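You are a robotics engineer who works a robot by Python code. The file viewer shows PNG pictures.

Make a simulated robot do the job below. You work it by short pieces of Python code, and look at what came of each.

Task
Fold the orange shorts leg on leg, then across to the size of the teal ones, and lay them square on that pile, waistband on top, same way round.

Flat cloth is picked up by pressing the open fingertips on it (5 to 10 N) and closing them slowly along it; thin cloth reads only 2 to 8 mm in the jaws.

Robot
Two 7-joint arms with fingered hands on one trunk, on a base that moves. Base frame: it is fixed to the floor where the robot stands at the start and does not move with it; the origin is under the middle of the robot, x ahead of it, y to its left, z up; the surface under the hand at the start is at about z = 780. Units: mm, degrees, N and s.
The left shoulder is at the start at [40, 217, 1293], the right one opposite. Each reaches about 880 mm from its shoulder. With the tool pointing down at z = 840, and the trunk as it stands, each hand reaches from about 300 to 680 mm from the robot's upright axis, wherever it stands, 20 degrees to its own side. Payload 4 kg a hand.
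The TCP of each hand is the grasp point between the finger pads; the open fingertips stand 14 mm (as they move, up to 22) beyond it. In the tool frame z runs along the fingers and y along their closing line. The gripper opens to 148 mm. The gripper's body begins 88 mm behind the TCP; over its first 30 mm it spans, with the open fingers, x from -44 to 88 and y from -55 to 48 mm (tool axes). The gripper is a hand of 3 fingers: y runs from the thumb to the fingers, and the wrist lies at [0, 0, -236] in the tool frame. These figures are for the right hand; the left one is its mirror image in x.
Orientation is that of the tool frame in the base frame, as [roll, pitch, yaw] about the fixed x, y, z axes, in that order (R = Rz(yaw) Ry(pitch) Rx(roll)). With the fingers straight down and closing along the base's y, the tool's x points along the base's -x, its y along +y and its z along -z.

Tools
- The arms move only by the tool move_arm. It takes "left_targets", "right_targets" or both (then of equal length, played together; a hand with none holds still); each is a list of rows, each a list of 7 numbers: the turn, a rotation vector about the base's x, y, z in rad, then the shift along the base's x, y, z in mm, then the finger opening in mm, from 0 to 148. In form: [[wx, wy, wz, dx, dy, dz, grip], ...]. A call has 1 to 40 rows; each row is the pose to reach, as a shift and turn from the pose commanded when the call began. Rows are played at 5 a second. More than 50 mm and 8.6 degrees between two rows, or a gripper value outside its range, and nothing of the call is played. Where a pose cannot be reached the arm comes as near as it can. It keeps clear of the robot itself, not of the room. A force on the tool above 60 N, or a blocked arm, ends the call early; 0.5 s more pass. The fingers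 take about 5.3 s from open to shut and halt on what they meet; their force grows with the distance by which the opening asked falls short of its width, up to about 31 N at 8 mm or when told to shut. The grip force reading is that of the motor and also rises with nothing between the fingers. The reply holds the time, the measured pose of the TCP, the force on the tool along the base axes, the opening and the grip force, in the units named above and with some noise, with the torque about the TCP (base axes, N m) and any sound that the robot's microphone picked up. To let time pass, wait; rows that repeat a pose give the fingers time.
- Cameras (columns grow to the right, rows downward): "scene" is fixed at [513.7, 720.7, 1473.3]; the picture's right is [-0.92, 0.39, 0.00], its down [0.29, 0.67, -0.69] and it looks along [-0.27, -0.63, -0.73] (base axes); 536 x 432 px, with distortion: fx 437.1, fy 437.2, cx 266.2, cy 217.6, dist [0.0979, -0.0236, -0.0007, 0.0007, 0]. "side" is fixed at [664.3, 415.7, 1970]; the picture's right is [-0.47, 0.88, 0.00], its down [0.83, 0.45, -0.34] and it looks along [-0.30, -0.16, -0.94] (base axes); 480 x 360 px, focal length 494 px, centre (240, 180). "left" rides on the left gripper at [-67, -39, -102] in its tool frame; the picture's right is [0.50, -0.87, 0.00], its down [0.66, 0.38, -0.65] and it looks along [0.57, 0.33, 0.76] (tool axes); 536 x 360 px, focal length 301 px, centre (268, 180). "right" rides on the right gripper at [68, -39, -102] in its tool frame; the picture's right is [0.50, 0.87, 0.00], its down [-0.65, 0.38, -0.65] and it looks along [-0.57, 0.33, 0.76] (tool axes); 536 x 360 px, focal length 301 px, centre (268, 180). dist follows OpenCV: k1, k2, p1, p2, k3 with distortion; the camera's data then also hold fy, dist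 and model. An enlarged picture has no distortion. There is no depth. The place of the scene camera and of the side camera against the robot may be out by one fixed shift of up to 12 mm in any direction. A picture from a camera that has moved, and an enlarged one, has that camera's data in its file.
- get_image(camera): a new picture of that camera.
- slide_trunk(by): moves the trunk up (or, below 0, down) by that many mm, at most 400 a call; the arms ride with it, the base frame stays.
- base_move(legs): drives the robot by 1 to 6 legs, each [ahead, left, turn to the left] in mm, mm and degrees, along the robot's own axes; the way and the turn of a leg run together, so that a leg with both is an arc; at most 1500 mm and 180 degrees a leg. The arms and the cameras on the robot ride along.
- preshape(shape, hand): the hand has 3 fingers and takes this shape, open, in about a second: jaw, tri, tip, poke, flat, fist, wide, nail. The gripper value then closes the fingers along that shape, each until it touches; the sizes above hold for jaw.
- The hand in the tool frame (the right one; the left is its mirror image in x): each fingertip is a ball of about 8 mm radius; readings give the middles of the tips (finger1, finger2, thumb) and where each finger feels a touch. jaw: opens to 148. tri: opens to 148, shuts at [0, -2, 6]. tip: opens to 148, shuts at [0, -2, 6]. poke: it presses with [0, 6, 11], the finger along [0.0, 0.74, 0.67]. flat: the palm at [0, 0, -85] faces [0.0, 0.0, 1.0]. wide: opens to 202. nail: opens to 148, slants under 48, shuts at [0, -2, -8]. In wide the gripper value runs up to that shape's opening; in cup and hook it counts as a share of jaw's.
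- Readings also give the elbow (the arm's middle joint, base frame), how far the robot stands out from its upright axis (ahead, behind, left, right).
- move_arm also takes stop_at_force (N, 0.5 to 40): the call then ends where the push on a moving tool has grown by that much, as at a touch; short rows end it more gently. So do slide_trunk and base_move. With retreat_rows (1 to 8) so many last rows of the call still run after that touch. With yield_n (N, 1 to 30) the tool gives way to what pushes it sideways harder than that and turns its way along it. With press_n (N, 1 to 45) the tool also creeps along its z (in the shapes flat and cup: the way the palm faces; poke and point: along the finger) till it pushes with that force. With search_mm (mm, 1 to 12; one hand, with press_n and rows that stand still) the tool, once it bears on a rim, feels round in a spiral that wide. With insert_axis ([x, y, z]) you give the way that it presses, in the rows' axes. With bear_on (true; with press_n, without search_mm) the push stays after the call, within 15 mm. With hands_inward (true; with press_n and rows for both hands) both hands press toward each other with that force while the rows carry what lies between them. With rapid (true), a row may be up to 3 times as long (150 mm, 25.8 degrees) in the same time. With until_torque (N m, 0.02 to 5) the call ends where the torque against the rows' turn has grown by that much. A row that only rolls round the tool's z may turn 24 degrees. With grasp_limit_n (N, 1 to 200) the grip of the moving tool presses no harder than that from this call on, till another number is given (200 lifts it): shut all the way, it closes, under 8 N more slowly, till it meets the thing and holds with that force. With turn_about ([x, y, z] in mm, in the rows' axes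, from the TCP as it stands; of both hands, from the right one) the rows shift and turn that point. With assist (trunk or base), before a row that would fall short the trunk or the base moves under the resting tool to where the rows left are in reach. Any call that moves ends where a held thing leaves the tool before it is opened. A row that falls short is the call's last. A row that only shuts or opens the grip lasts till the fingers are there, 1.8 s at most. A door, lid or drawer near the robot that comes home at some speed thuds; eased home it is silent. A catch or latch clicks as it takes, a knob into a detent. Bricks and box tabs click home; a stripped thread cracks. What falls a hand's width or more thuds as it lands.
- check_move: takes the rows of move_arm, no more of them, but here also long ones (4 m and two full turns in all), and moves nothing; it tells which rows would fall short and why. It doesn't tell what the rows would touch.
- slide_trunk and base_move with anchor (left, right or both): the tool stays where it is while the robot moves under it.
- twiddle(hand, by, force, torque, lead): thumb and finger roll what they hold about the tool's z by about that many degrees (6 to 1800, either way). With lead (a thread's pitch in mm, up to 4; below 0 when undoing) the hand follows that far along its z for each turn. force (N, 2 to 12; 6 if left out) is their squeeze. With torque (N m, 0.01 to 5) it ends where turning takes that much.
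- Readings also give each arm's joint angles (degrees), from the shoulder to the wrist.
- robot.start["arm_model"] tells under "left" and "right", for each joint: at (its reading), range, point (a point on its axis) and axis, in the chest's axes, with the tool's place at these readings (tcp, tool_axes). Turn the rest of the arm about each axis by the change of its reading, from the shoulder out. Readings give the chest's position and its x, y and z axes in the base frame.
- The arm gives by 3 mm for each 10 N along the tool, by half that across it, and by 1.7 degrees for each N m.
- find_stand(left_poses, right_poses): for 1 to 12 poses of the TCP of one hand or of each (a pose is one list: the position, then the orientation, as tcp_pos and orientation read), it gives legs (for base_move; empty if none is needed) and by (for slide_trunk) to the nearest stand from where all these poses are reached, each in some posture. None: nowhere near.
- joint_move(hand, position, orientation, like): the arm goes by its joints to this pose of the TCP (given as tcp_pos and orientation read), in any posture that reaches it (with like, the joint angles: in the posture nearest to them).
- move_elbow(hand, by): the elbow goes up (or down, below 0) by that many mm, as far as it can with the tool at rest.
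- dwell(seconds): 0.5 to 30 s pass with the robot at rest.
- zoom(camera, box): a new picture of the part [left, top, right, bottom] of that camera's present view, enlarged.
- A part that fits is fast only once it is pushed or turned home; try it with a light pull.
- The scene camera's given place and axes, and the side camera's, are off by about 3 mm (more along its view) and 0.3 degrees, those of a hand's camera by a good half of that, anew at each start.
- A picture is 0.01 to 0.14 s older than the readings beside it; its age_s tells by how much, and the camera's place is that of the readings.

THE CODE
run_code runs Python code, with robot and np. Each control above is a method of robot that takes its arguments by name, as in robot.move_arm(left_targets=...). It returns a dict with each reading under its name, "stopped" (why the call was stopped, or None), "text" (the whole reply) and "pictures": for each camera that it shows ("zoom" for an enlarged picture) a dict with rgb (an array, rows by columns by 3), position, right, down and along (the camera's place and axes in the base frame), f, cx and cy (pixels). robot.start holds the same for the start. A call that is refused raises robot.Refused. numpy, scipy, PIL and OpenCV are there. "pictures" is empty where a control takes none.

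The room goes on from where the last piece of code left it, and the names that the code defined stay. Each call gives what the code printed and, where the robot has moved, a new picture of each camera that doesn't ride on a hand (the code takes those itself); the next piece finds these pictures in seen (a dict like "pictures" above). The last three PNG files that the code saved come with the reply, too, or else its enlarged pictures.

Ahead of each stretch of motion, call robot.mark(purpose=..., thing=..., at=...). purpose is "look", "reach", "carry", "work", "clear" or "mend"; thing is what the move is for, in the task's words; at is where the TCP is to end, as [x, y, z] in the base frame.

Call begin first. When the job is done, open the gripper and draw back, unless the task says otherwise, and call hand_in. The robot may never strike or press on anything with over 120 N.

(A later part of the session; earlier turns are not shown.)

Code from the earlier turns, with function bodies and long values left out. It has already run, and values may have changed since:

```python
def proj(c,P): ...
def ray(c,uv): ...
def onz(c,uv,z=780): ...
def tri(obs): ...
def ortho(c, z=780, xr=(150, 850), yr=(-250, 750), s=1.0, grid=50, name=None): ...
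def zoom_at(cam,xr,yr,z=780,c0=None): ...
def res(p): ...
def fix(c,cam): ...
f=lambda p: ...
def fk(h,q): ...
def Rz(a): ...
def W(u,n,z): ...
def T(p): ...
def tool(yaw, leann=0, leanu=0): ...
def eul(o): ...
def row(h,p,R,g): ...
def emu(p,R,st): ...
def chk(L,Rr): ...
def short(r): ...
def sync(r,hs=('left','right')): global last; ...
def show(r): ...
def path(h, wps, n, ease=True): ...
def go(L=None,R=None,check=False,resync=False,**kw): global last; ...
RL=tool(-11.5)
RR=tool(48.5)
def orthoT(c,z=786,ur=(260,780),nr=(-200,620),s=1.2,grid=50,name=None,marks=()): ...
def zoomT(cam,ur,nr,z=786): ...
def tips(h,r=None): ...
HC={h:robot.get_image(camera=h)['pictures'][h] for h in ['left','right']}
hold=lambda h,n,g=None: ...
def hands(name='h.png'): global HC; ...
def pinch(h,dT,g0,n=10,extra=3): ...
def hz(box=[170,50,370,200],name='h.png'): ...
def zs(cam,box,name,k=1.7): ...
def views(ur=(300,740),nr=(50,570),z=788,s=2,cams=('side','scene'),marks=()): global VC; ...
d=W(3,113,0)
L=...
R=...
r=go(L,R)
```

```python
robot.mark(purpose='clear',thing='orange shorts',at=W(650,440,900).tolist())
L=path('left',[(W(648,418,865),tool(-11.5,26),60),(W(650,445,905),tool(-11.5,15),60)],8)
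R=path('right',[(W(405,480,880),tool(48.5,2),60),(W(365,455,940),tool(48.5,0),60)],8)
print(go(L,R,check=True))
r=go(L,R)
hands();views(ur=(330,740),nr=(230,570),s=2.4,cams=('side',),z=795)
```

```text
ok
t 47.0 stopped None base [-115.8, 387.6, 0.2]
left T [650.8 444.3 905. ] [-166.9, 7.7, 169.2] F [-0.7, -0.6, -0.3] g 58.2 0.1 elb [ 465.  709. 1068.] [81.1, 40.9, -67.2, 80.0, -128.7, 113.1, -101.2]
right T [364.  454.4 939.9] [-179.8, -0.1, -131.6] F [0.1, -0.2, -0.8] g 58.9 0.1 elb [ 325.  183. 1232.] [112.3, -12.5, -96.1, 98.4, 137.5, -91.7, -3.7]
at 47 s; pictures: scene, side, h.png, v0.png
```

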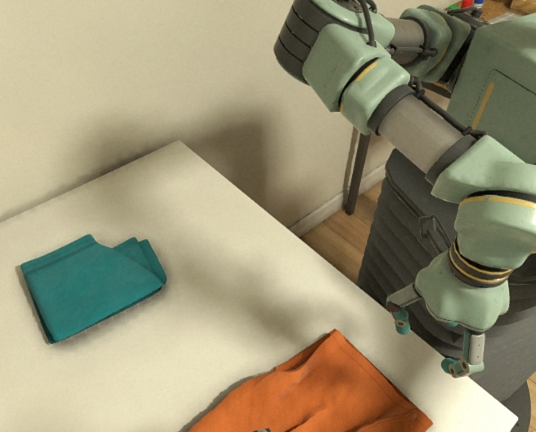

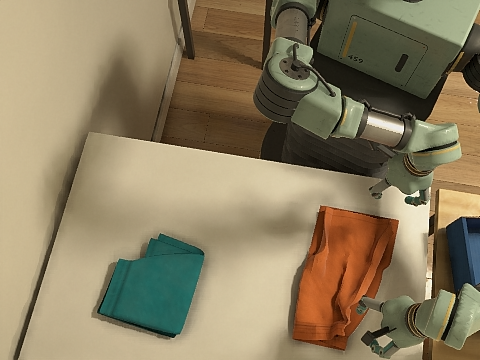

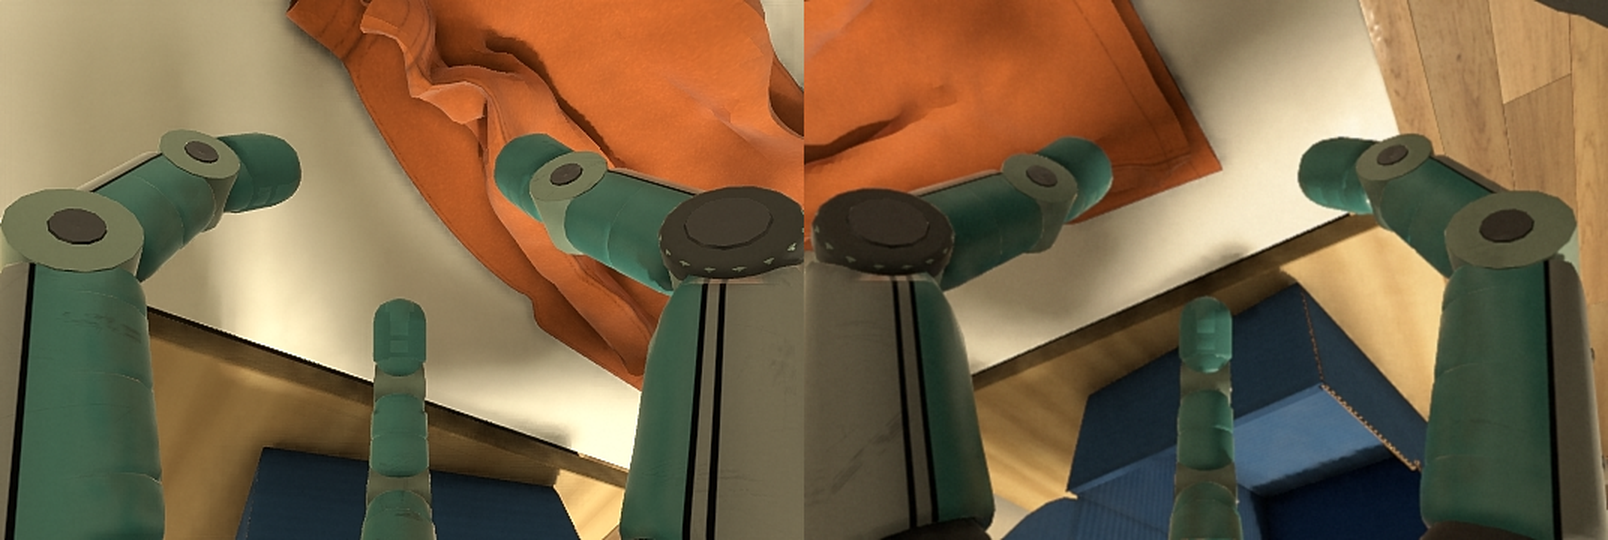

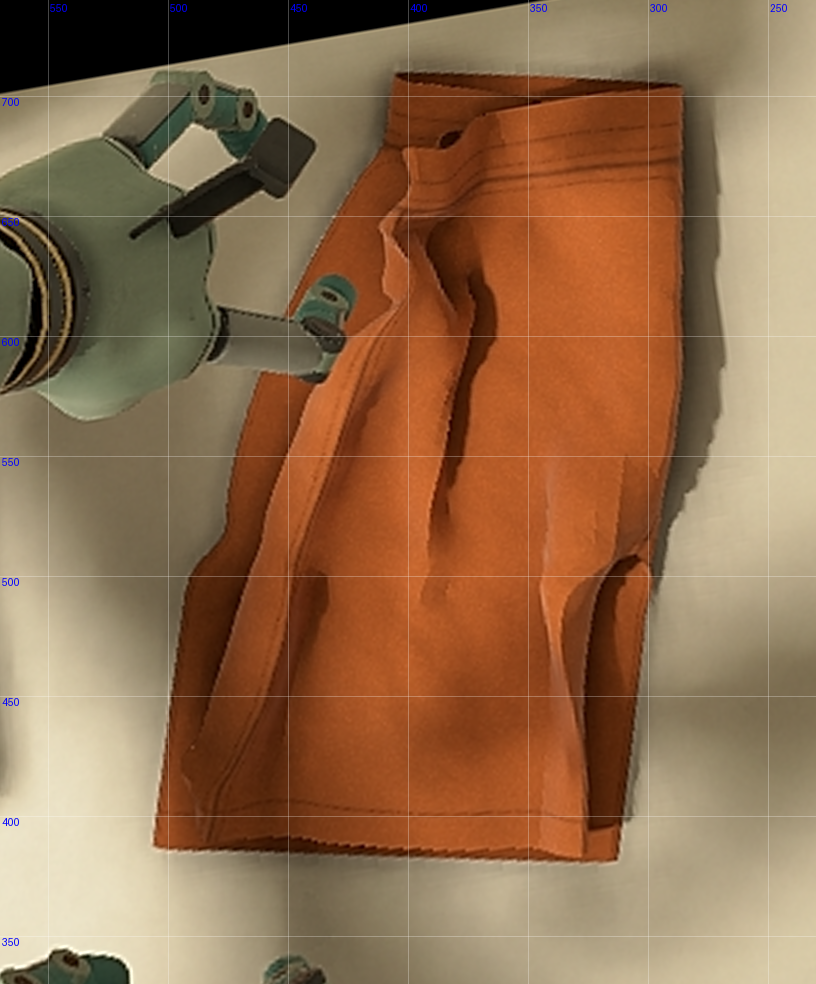

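```python
a=zs('left',[170,0,400,155],'z0.png',2)
b=zs('side',[315,255,395,345],'z1.png',2.2)
c=zs('scene',[180,315,440,432],'z2.png',2)
```

```text
at 47 s; pictures: z0.png, z1.png, z2.png
```

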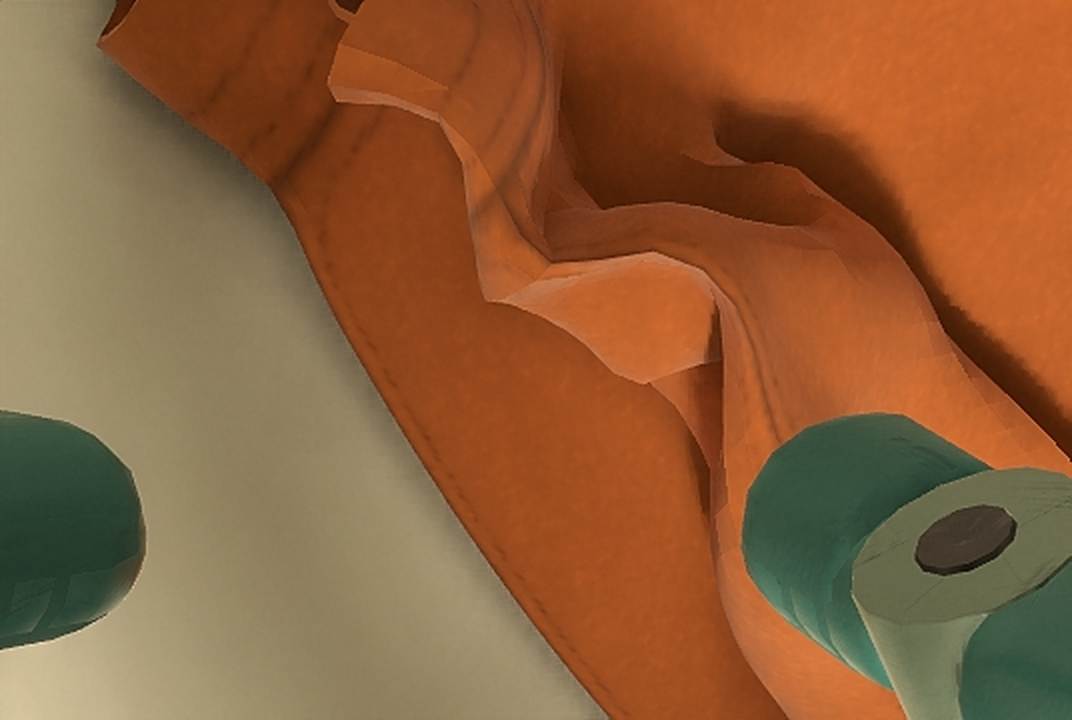

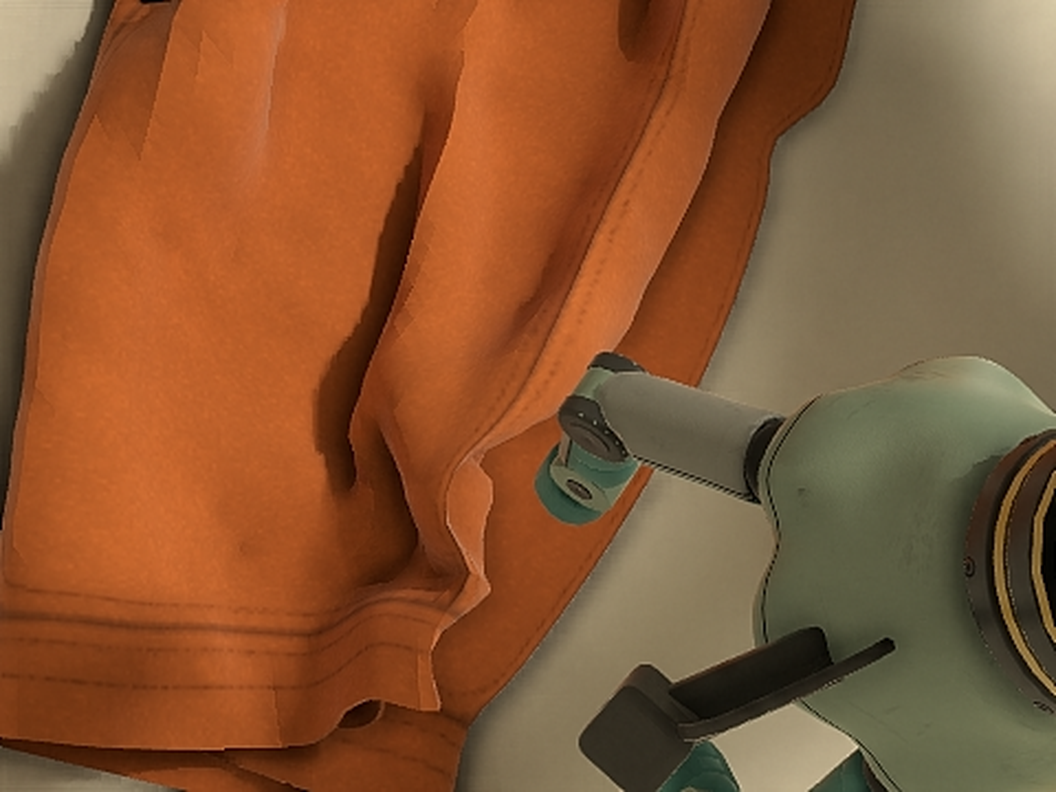

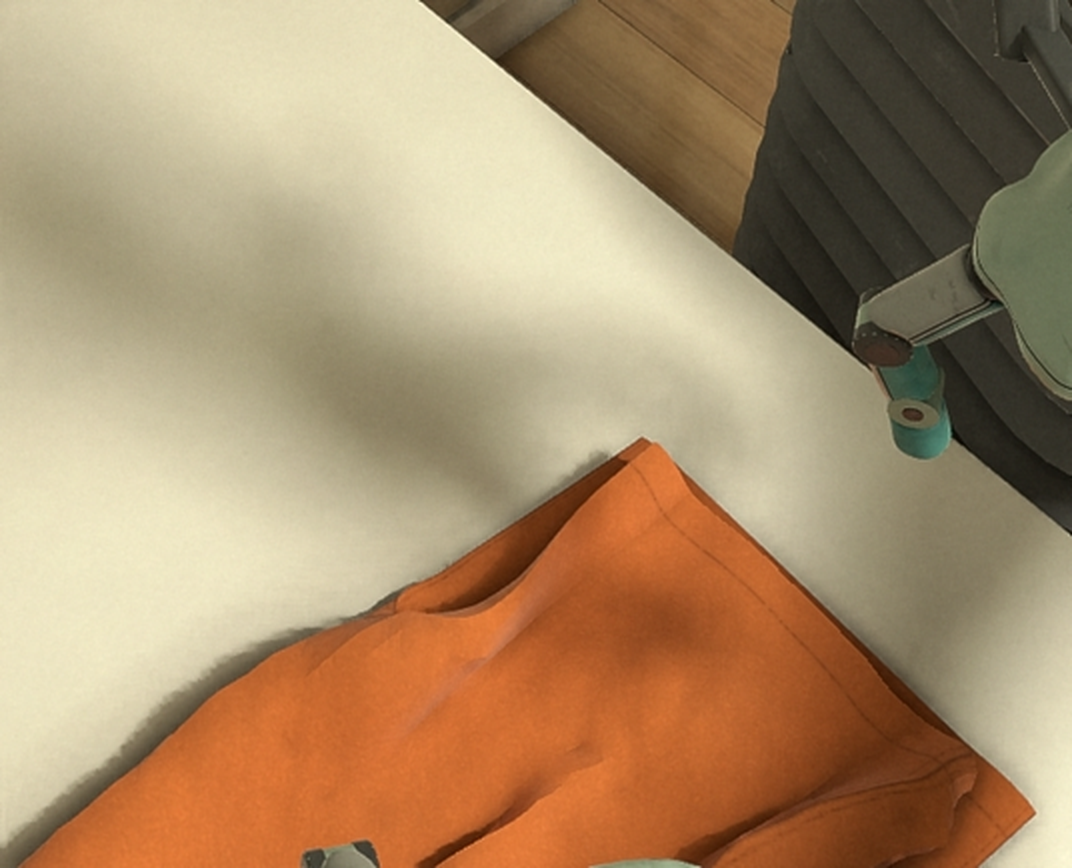

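```python
for pa,pb in [((335,100),(440,710)),((487,299),(488,590)),((645,382),(492,490)),((99,45),(458,790)),((272,189),(470,735)),((715,140),(352,490)),((800,170),(355,420)),((716,285),(458,465))]:
    p,e=tri([(a,np.array(pa)/2),(b,np.array(pb)/2.2)]);print(T(p).round(),np.round(e,1))
```

```text
[680. 399. 816.] [0.2 0.2]
[647. 411. 802.] [0.1 0.1]
[622. 409. 810.] [1. 1.]
[703. 405. 835.] [4.6 4.6]
[681. 414. 782.] [0.5 0.5]
[627. 375. 795.] [0.5 0.5]
[611. 373. 795.] [1.7 1.7]
[622. 395. 822.] [2.3 2.3]
at 47 s; pictures: none, as the robot has not moved
```

```python
sv=VC['side']
def so(u,n,z=795): return proj(sv,W(u,n,z))
for pa,pb in [((383,327),(657,443)),((381,313),(641,437)),((387,506),(1035,813)),((388,483),(975,755)),((420,494),(950,840)),((508,305),(390,610)),((395,440),(893,692))]:
    p,e=tri([(sv,so(*pa)),(c,np.array(pb)/2)]);print(T(p).round(),np.round(e,1))
d=zs('right',[0,0,300,200],'z0.png',2)
e=zs('side',[305,195,405,270],'z1.png',2.2)
orthoT(c,z=795,ur=(330,740),nr=(230,570),s=2.4,name='v1.png');
```

```text
[385. 326. 801.] [0.2 0.2]
[377. 314. 781.] [0.5 0.5]
[382. 510. 779.] [0.2 0.2]
[387. 484. 790.] [0.1 0.1]
[418. 495. 790.] [0.4 0.4]
[509. 305. 796.] [1. 1.]
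[384. 447. 771.] [3.3 3.3]
at 47 s; pictures: z0.png, z1.png, v1.png
```

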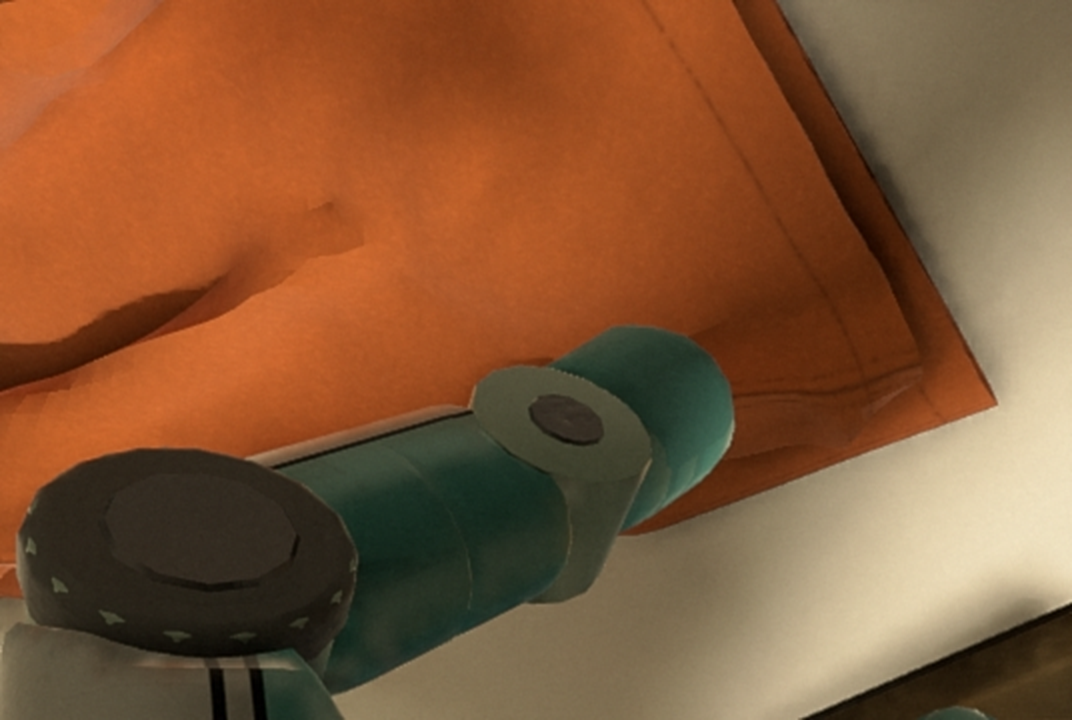

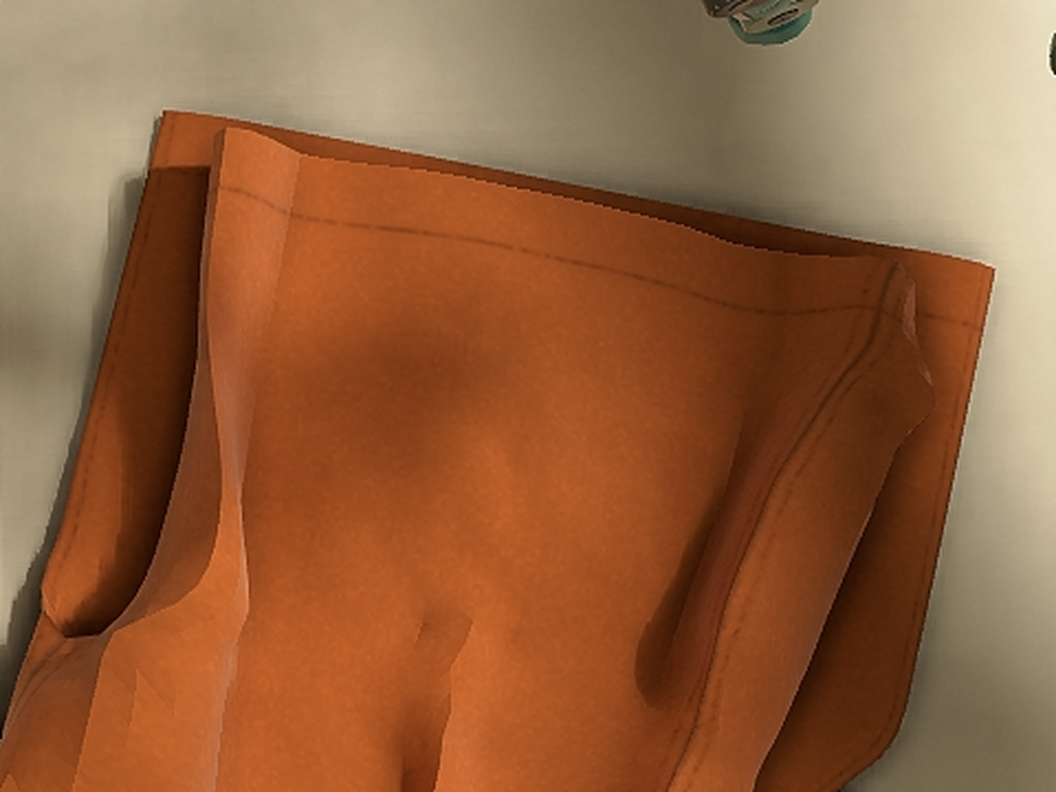

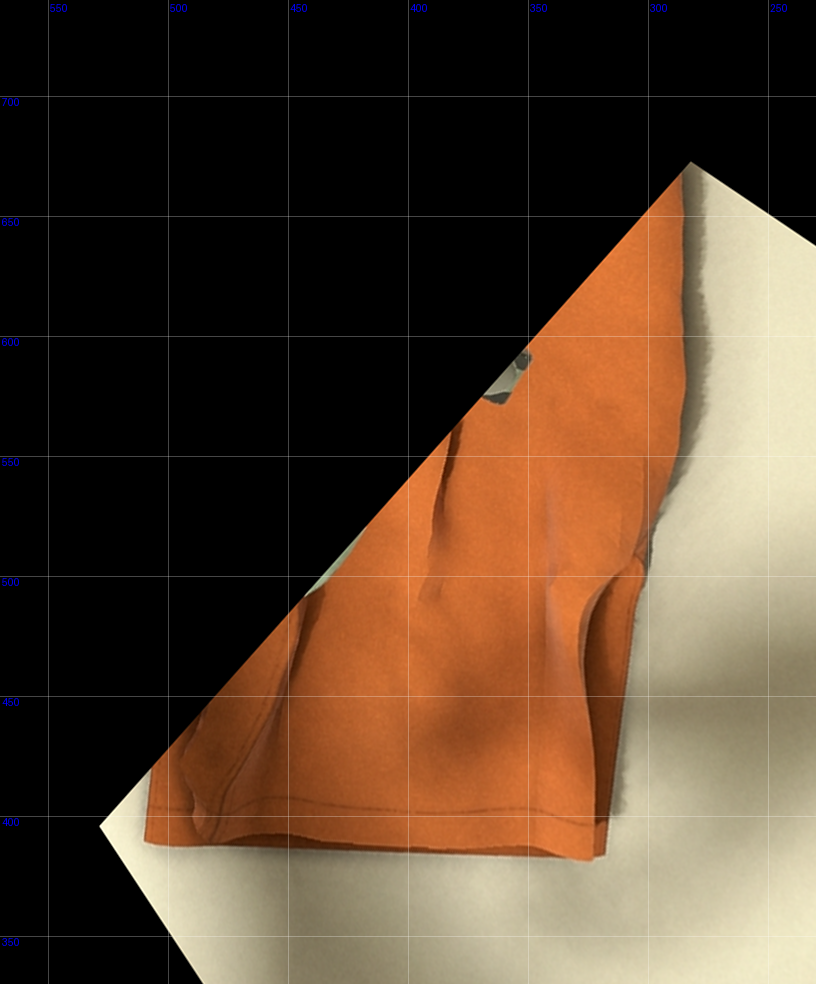

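```python
robot.mark(purpose='mend',thing='orange shorts, smooth the top leg',at=W(450,402,801).tolist())
L=path('left',[(W(636,380,865),tool(-11.5,4),50),(W(634,347,832),RL,48),(W(634,345,811),RL,48)],12)
R=path('right',[(W(430,412,865),RR,68),(W(450,402,822),RR,68),(W(450,402,801),RR,68)],12)
print(go(L,R,check=True))
r=go(L,R,stop_at_force=8) if False else go(L,R)
print(tips('left').round(),tips('right').round())
hands()
```

```text
ok
t 50.0 stopped None base [-115.7, 387.6, 0.2]
left T [634.5 343.4 811.2] [-180.0, 0.0, 168.3] F [-0.6, -0.6, -0.1] g 49.2 0.0 elb [ 480.  581. 1043.] [79.4, 20.7, -78.9, 67.5, -139.6, 113.3, -93.5]
right T [449.7 401.4 801.4] [180.0, 0.1, -131.5] F [0.2, 0.0, 0.8] g 66.2 0.2 elb [ 347.  149. 1110.] [92.3, -8.5, -104.7, 86.0, 119.4, -89.3, -18.2]
[[667. 343. 805.]
 [618. 372. 805.]
 [618. 315. 805.]] [[408. 402. 795.]
 [470. 437. 795.]
 [471. 366. 796.]]
at 50 s; pictures: scene, side, h.png
```

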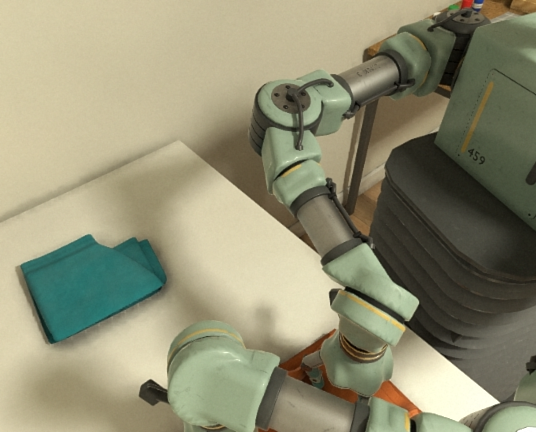

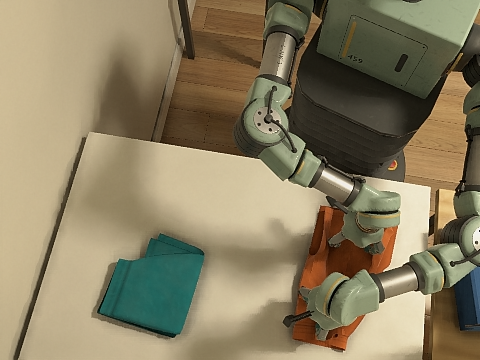

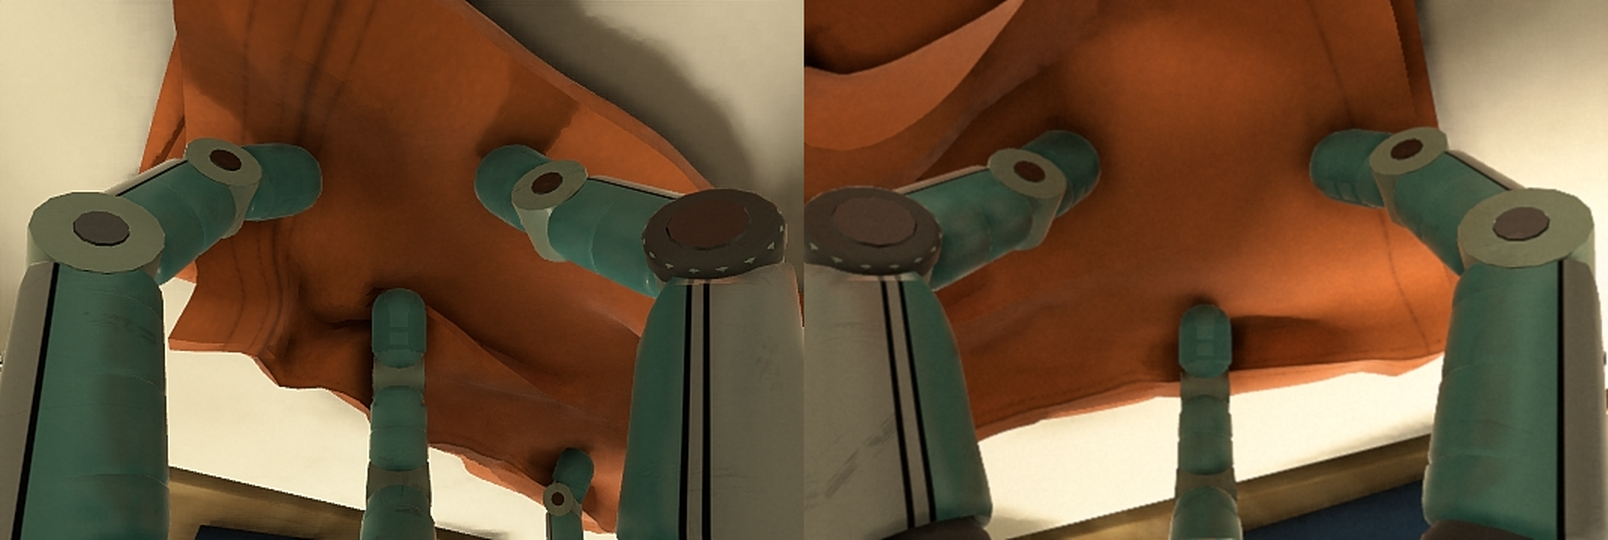

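```python
robot.mark(purpose='mend',thing='orange shorts, smooth the top leg',at=W(664,440,804).tolist())
L=path('left',[(W(641,375,809),RL,48),(W(654,410,805),RL,48),(W(666,442,804),RL,48)],14)
R=path('right',[(W(450,408,800.3),RR,68),(W(451,426,800.3),RR,68)],8);R=R+[R[-1]]*6
r=go(L,R)
hands();views(ur=(330,740),nr=(230,570),s=2.4,cams=('side',),z=795)
```

```text
t 53.4 stopped None base [-115.7, 387.7, 0.2]
left T [666.6 441.  804.5] [-180.0, 0.0, 168.3] F [0.4, -1.0, -0.6] g 49.0 0.0 elb [ 476.  651. 1042.] [78.2, 31.6, -78.0, 69.0, -138.1, 111.6, -101.9]
right T [450.4 425.4 799.8] [180.0, 0.1, -131.5] F [1.5, -0.4, -0.1] g 68.3 0.0 elb [ 348.  171. 1107.] [91.8, -12.1, -104.6, 82.6, 119.9, -89.6, -17.9]
at 53 s; pictures: scene, side, h.png, v0.png
```

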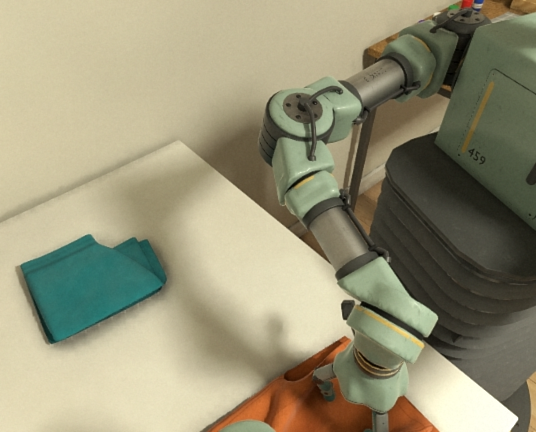

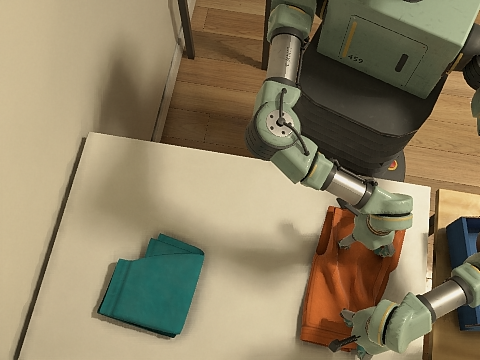

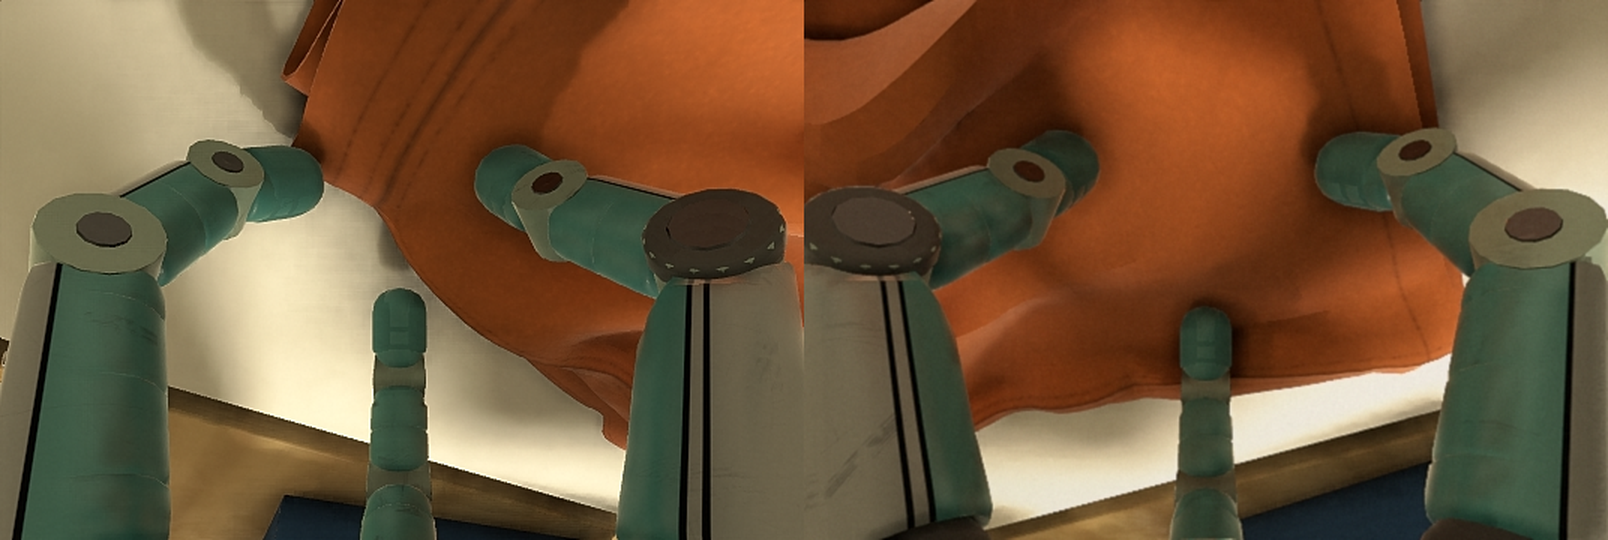

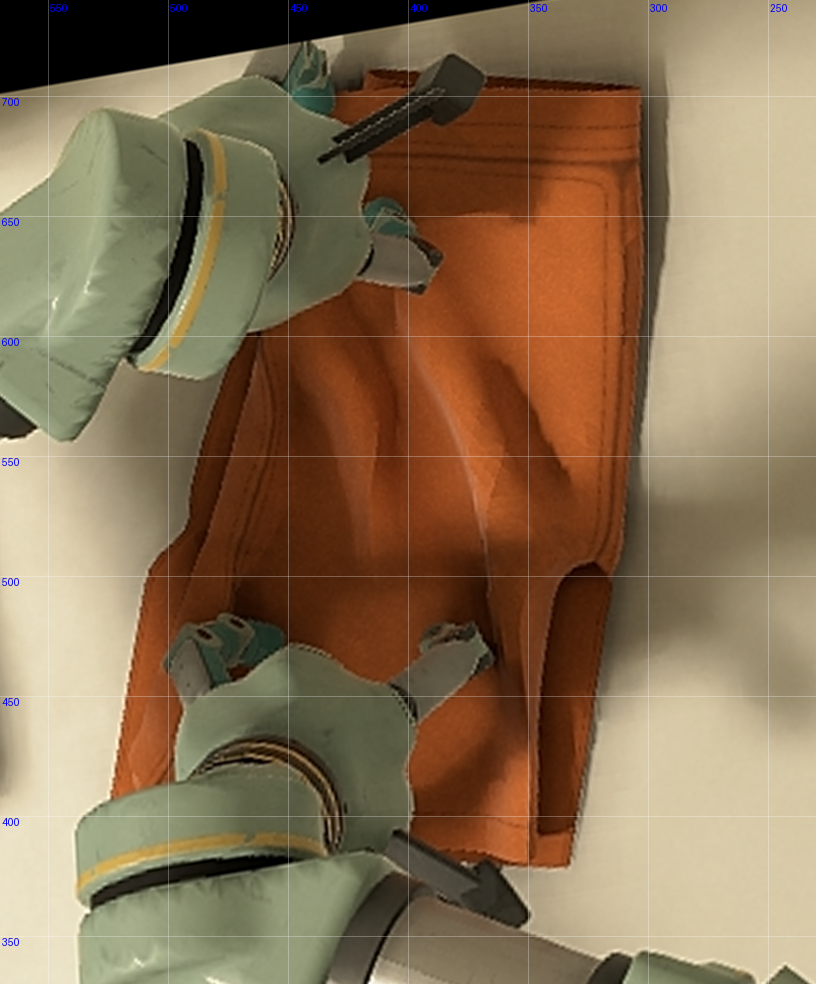

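```python
robot.mark(purpose='clear',thing='orange shorts',at=W(340,170,960).tolist())
L=path('left',[(W(668,444,830),RL,55),(W(680,455,890),tool(-11.5,8),70)],8);L=L+[L[-1]]*7
R=path('right',[(W(448,423,835),RR,68),(W(400,330,920),tool(40),68),(W(340,170,960),tool(25),68)],15)
print(go(L,R,check=True))
r=go(L,R)
hands();views(ur=(330,740),nr=(230,570),s=2.4,cams=('side','scene'),z=792)
```

```text
ok
t 57.0 stopped None base [-115.8, 387.6, 0.2]
left T [680.7 453.6 890.1] [-173.3, 4.1, 168.6] F [-0.1, -0.2, -0.1] g 69.7 0.1 elb [ 475.  677. 1080.] [84.2, 35.9, -73.1, 68.9, -133.3, 116.0, -108.5]
right T [339.3 168.6 959.9] [179.9, 0.2, -154.7] F [-0.3, -0.1, 0.0] g 66.9 0.0 elb [ 203.  -73. 1245.] [117.6, 32.7, -105.0, 123.9, 137.3, -93.2, -1.2]
at 57 s; pictures: scene, side, h.png, v0.png, v1.png
```

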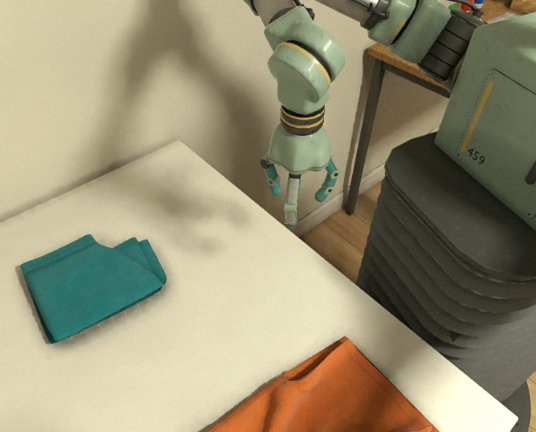

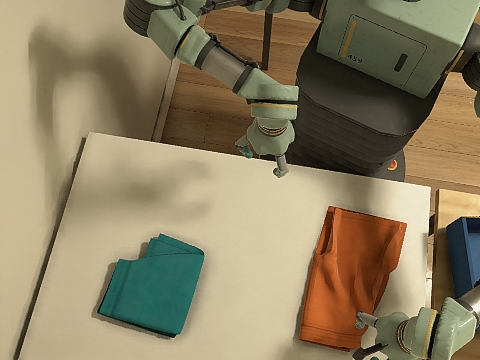

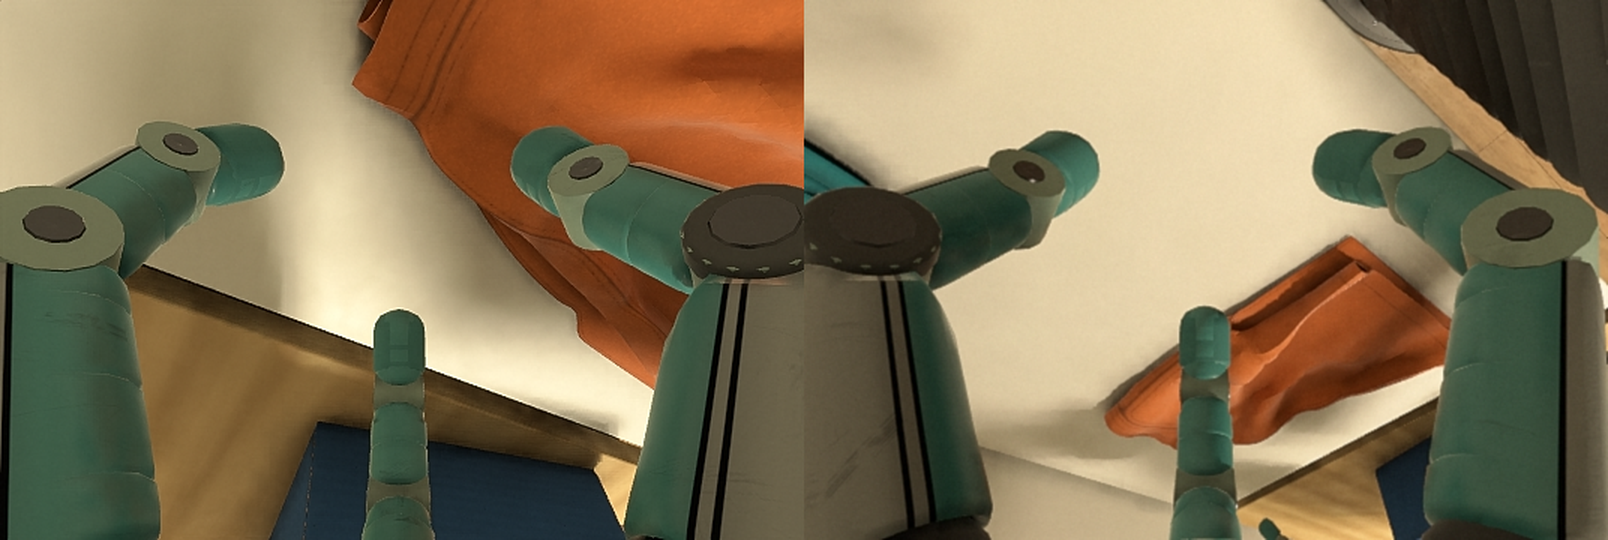

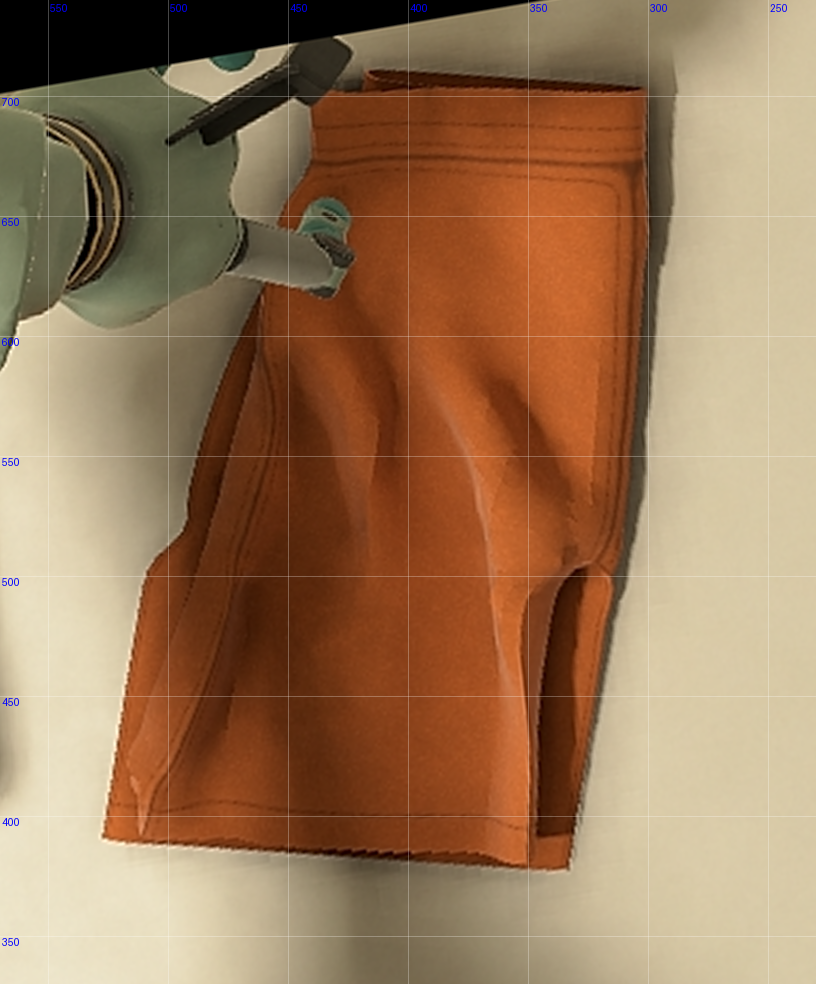

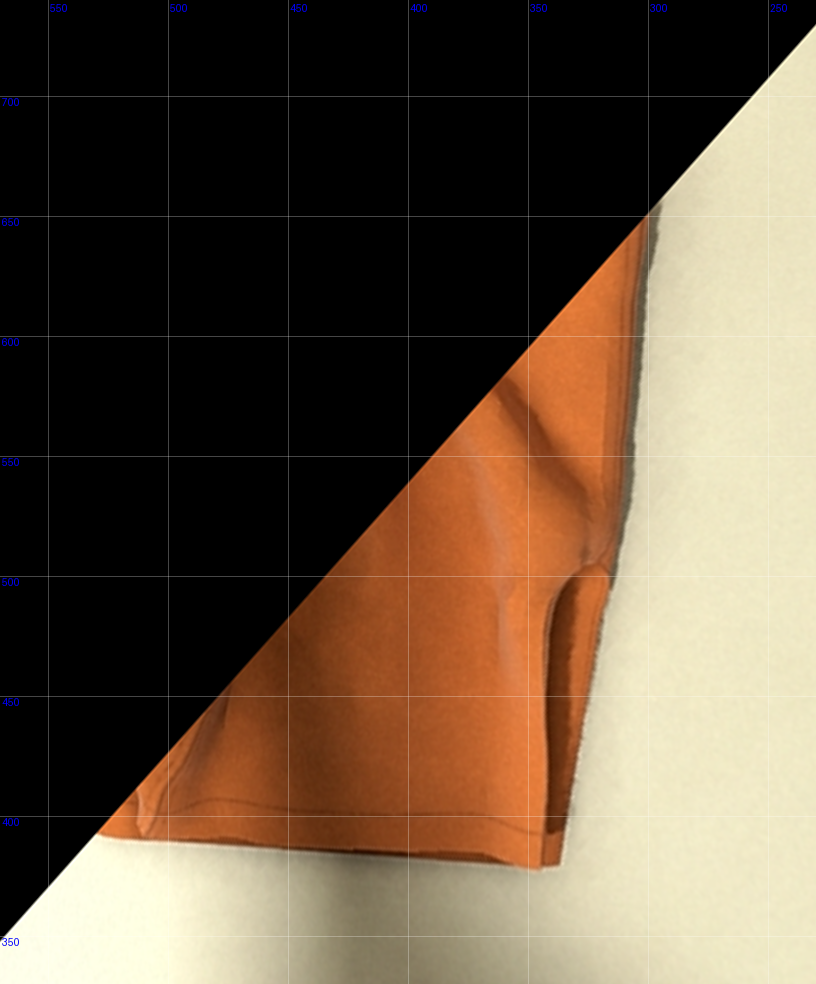

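```python
YB=44.5
pk=W(695,368,803);Rk=tool(YB,0,5)
seq=[(W(694,390,850),tool(30,0,3),76),(pk,Rk,76),(W(685,369,860),tool(YB,0,0),0),(W(620,373,930),tool(YB,0,-5),0),(W(520,380,950),tool(YB,0,-12),0),(W(420,387,900),tool(YB,0,-22),0),(W(362,391,825),tool(YB,0,-30),0),(W(335,393,850),tool(YB,0,-25),60)]
r=robot.check_move(left_targets=[row('left',*w) for w in seq]);print(r['text'])
r=robot.check_move(left_targets=[row('left',pk+W(12,0,0),Rk,76)]);print(r['text'])
```

```text
left hand would fall short: row 7, 8 (row 7: joint 4 at its end (1 is at the shoulder); short by 48.0 mm and 4.0 degrees; the last pose is in reach with the trunk moved by 100.0 mm; with assist the robot looks for a place from which the rows are in reach)
left fingertips at the last pose, as now bent (base frame): [[206.0, 519.0, 855.0], [159.0, 469.0, 827.0], [225.0, 448.0, 853.0]]
left hand would fall short: row 1 (row 1: the arm is stretched; short by 7.0 mm and 3.0 degrees; no clear posture reaches the last pose from here; it does with the base 100.0 mm ahead and 0.0 to the left; it does with the tool turned by [0.0, -15.0, 0.0] degrees about the base axes; with assist the robot looks for a place from which the rows are in reach)
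left fingertips at the last pose, as now bent (base frame): [[566.0, 613.0, 795.0], [513.0, 561.0, 801.0], [584.0, 542.0, 795.0]]
at 57 s; pictures: scene, side
```

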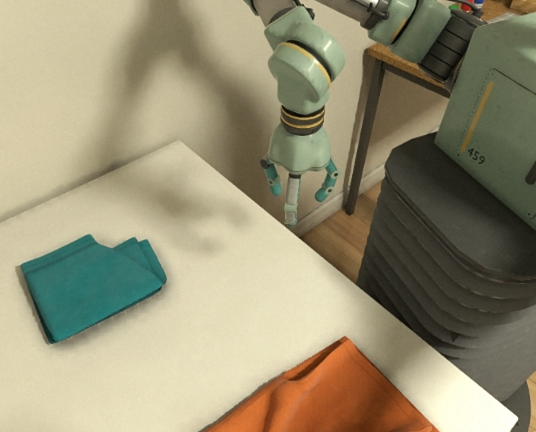

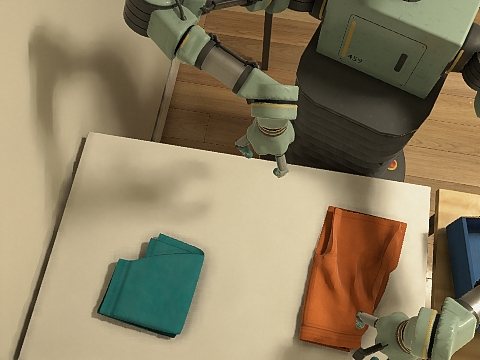

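```python
Rk=tool(YB,0,3.5)
robot.mark(purpose='reach',thing='orange shorts, waistband',at=W(694,367,815).tolist())
L=path('left',[(W(690,400,868),tool(22,3,2),76),(W(694,367,822),Rk,76)],12)
print(go(L,check=True));r=go(L)
hands();print(tips('left').round(1))
orthoT(HC['left'],z=792,ur=(600,760),nr=(270,470),s=4,grid=10,marks=[(t[0],t[1],8) for t in tips('left')],name='o1.png')
zs('left',[150,20,390,200],'z0.png',2);
```

```text
ok
t 60.7 stopped None base [-115.7, 387.6, 0.2]
left T [695.1 365.8 822.3] [178.4, -3.3, -135.6] F [-0.2, -0.3, 0.2] g 75.2 0.0 elb [ 477.  529. 1060.] [81.9, 12.6, -73.7, 36.9, -142.9, 116.3, -61.6]
right T [339.6 168.2 959.9] [180.0, 0.1, -154.7] F [-0.4, 0.0, 0.1] g 66.9 0.1 elb [ 204.  -72. 1246.] [117.7, 32.6, -105.0, 123.8, 137.3, -93.2, -1.2]
[[719.6 404.2 814.9]
 [650.8 369.4 819. ]
 [714.9 324.  814.4]]
at 61 s; pictures: scene, side, h.png, o1.png, z0.png
```

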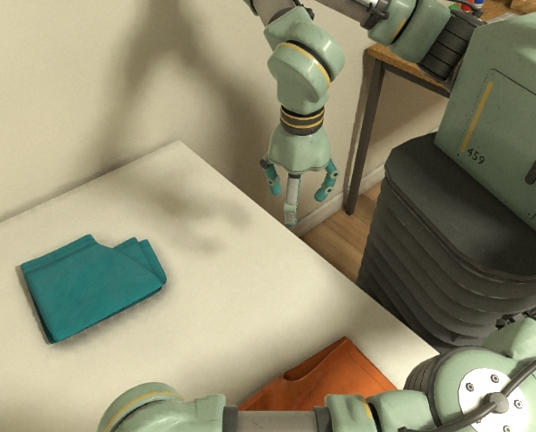

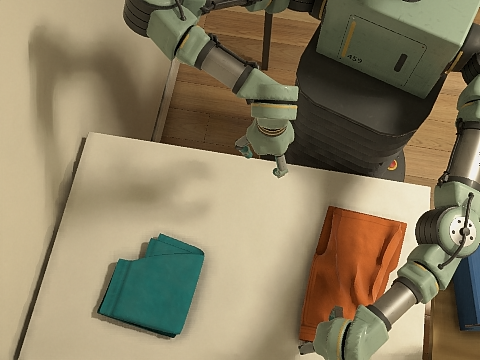

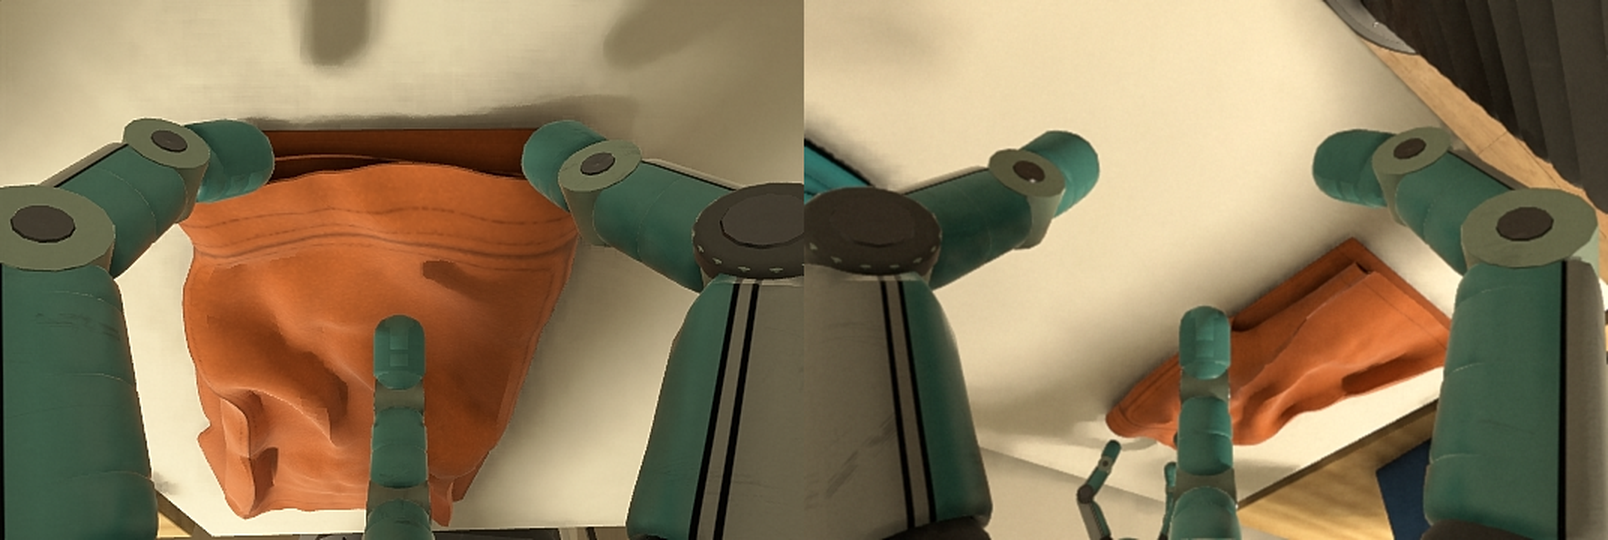

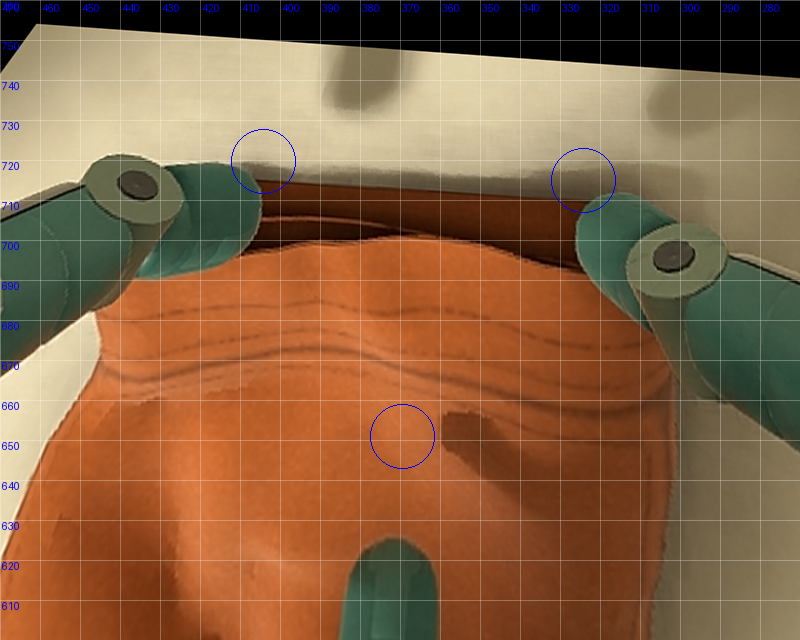

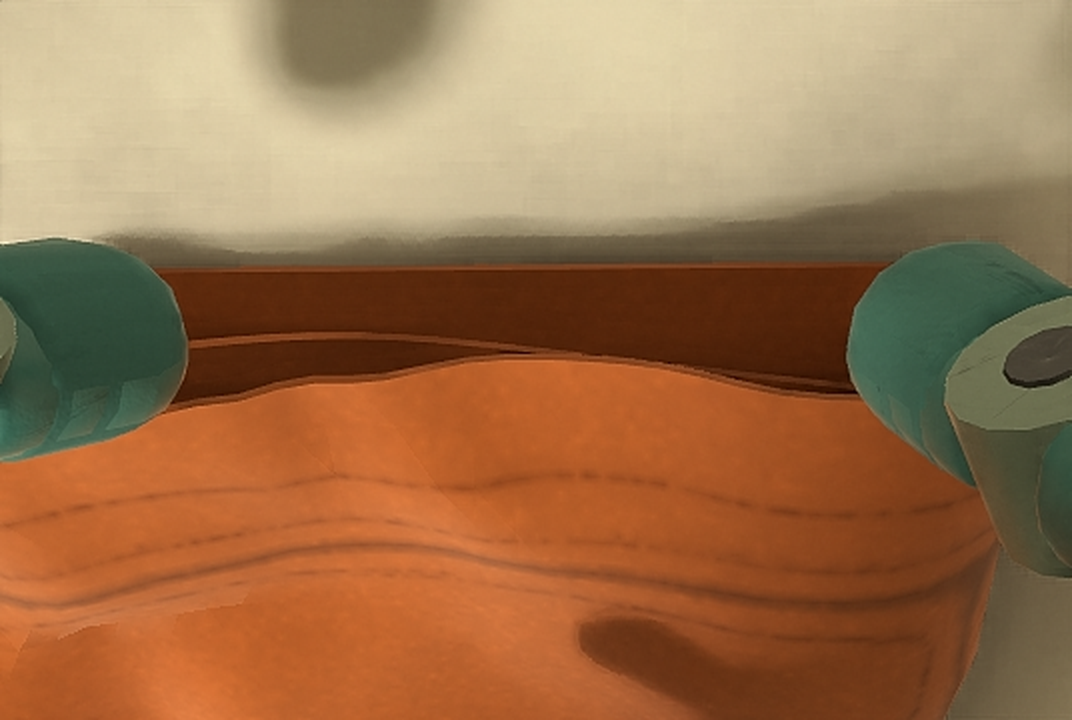

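```python
robot.mark(purpose='work',thing='orange shorts, pinch waistband',at=W(676,369,796).tolist())
p=W(694,367,806)
go(path('left',[(p,Rk,76)],3))
r=go(hold('left',8),press_n=8);print(tips('left').round(1));hands('h0.png')
r=go(pinch('left',(-20,1.5),76,n=17,extra=2),press_n=8)
print(r['left_fingertips'],tips('left').round(1))
hands();zs('left',[150,20,390,200],'z0.png',2);
```

```text
t 61.9 stopped None base [-115.7, 387.7, 0.2]
left T [695.2 365.7 805.9] [178.3, -3.3, -135.6] F [-0.2, -0.2, 0.2] g 75.2 0.2 elb [ 475.  525. 1051.] [80.5, 12.0, -73.4, 35.5, -142.7, 114.2, -61.3]
right T [339.5 168.3 959.9] [180.0, 0.1, -154.7] F [-0.3, 0.1, 0.4] g 66.9 0.1 elb [ 204.  -72. 1246.] [117.7, 32.6, -105.0, 123.8, 137.3, -93.2, -1.2]
t 63.9 stopped None base [-115.8, 387.7, 0.2]
left T [694.8 365.9 796. ] [178.2, -2.8, -135.4] F [0.1, -0.4, 8.5] g 75.9 0.1 elb [ 474.  524. 1045.] [79.6, 11.6, -73.5, 35.0, -142.8, 112.7, -60.6]
right T [339.1 168.1 960. ] [180.0, 0.2, -154.7] F [-0.5, 0.3, 0.5] g 66.9 0.0 elb [ 204.  -72. 1245.] [117.6, 32.6, -105.0, 123.7, 137.3, -93.2, -1.3]
left_touch [[-42.3, 18.3, 15.9], None, None]
[[720.3 403.9 789.7]
 [648.1 369.2 792.4]
 [714.9 324.3 788. ]]
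t 68.2 stopped None base [-115.7, 387.7, 0.2]
left T [674.5 367.5 793.6] [178.5, -3.2, -135.6] F [2.7, 1.3, 7.2] g 26.0 31.2 elb [ 477.  556. 1034.] [77.6, 16.7, -73.3, 48.1, -142.9, 114.7, -54.2]
right T [339.3 168.2 960. ] [180.0, 0.2, -154.7] F [0.1, -0.2, 0.5] g 66.9 0.1 elb [ 204.  -72. 1246.] [117.6, 32.6, -105.0, 123.7, 137.3, -93.2, -1.3]
[[-8.1, 3.5, 2.3], [8.9, 2.8, 1.1], [-0.4, -15.5, 1.1]] [[680.1 374.2 790.9]
 [665.2 366.1 793.1]
 [681.5 353.7 792.1]]
at 68 s; pictures: scene, side, h0.png, h.png, z0.png
```

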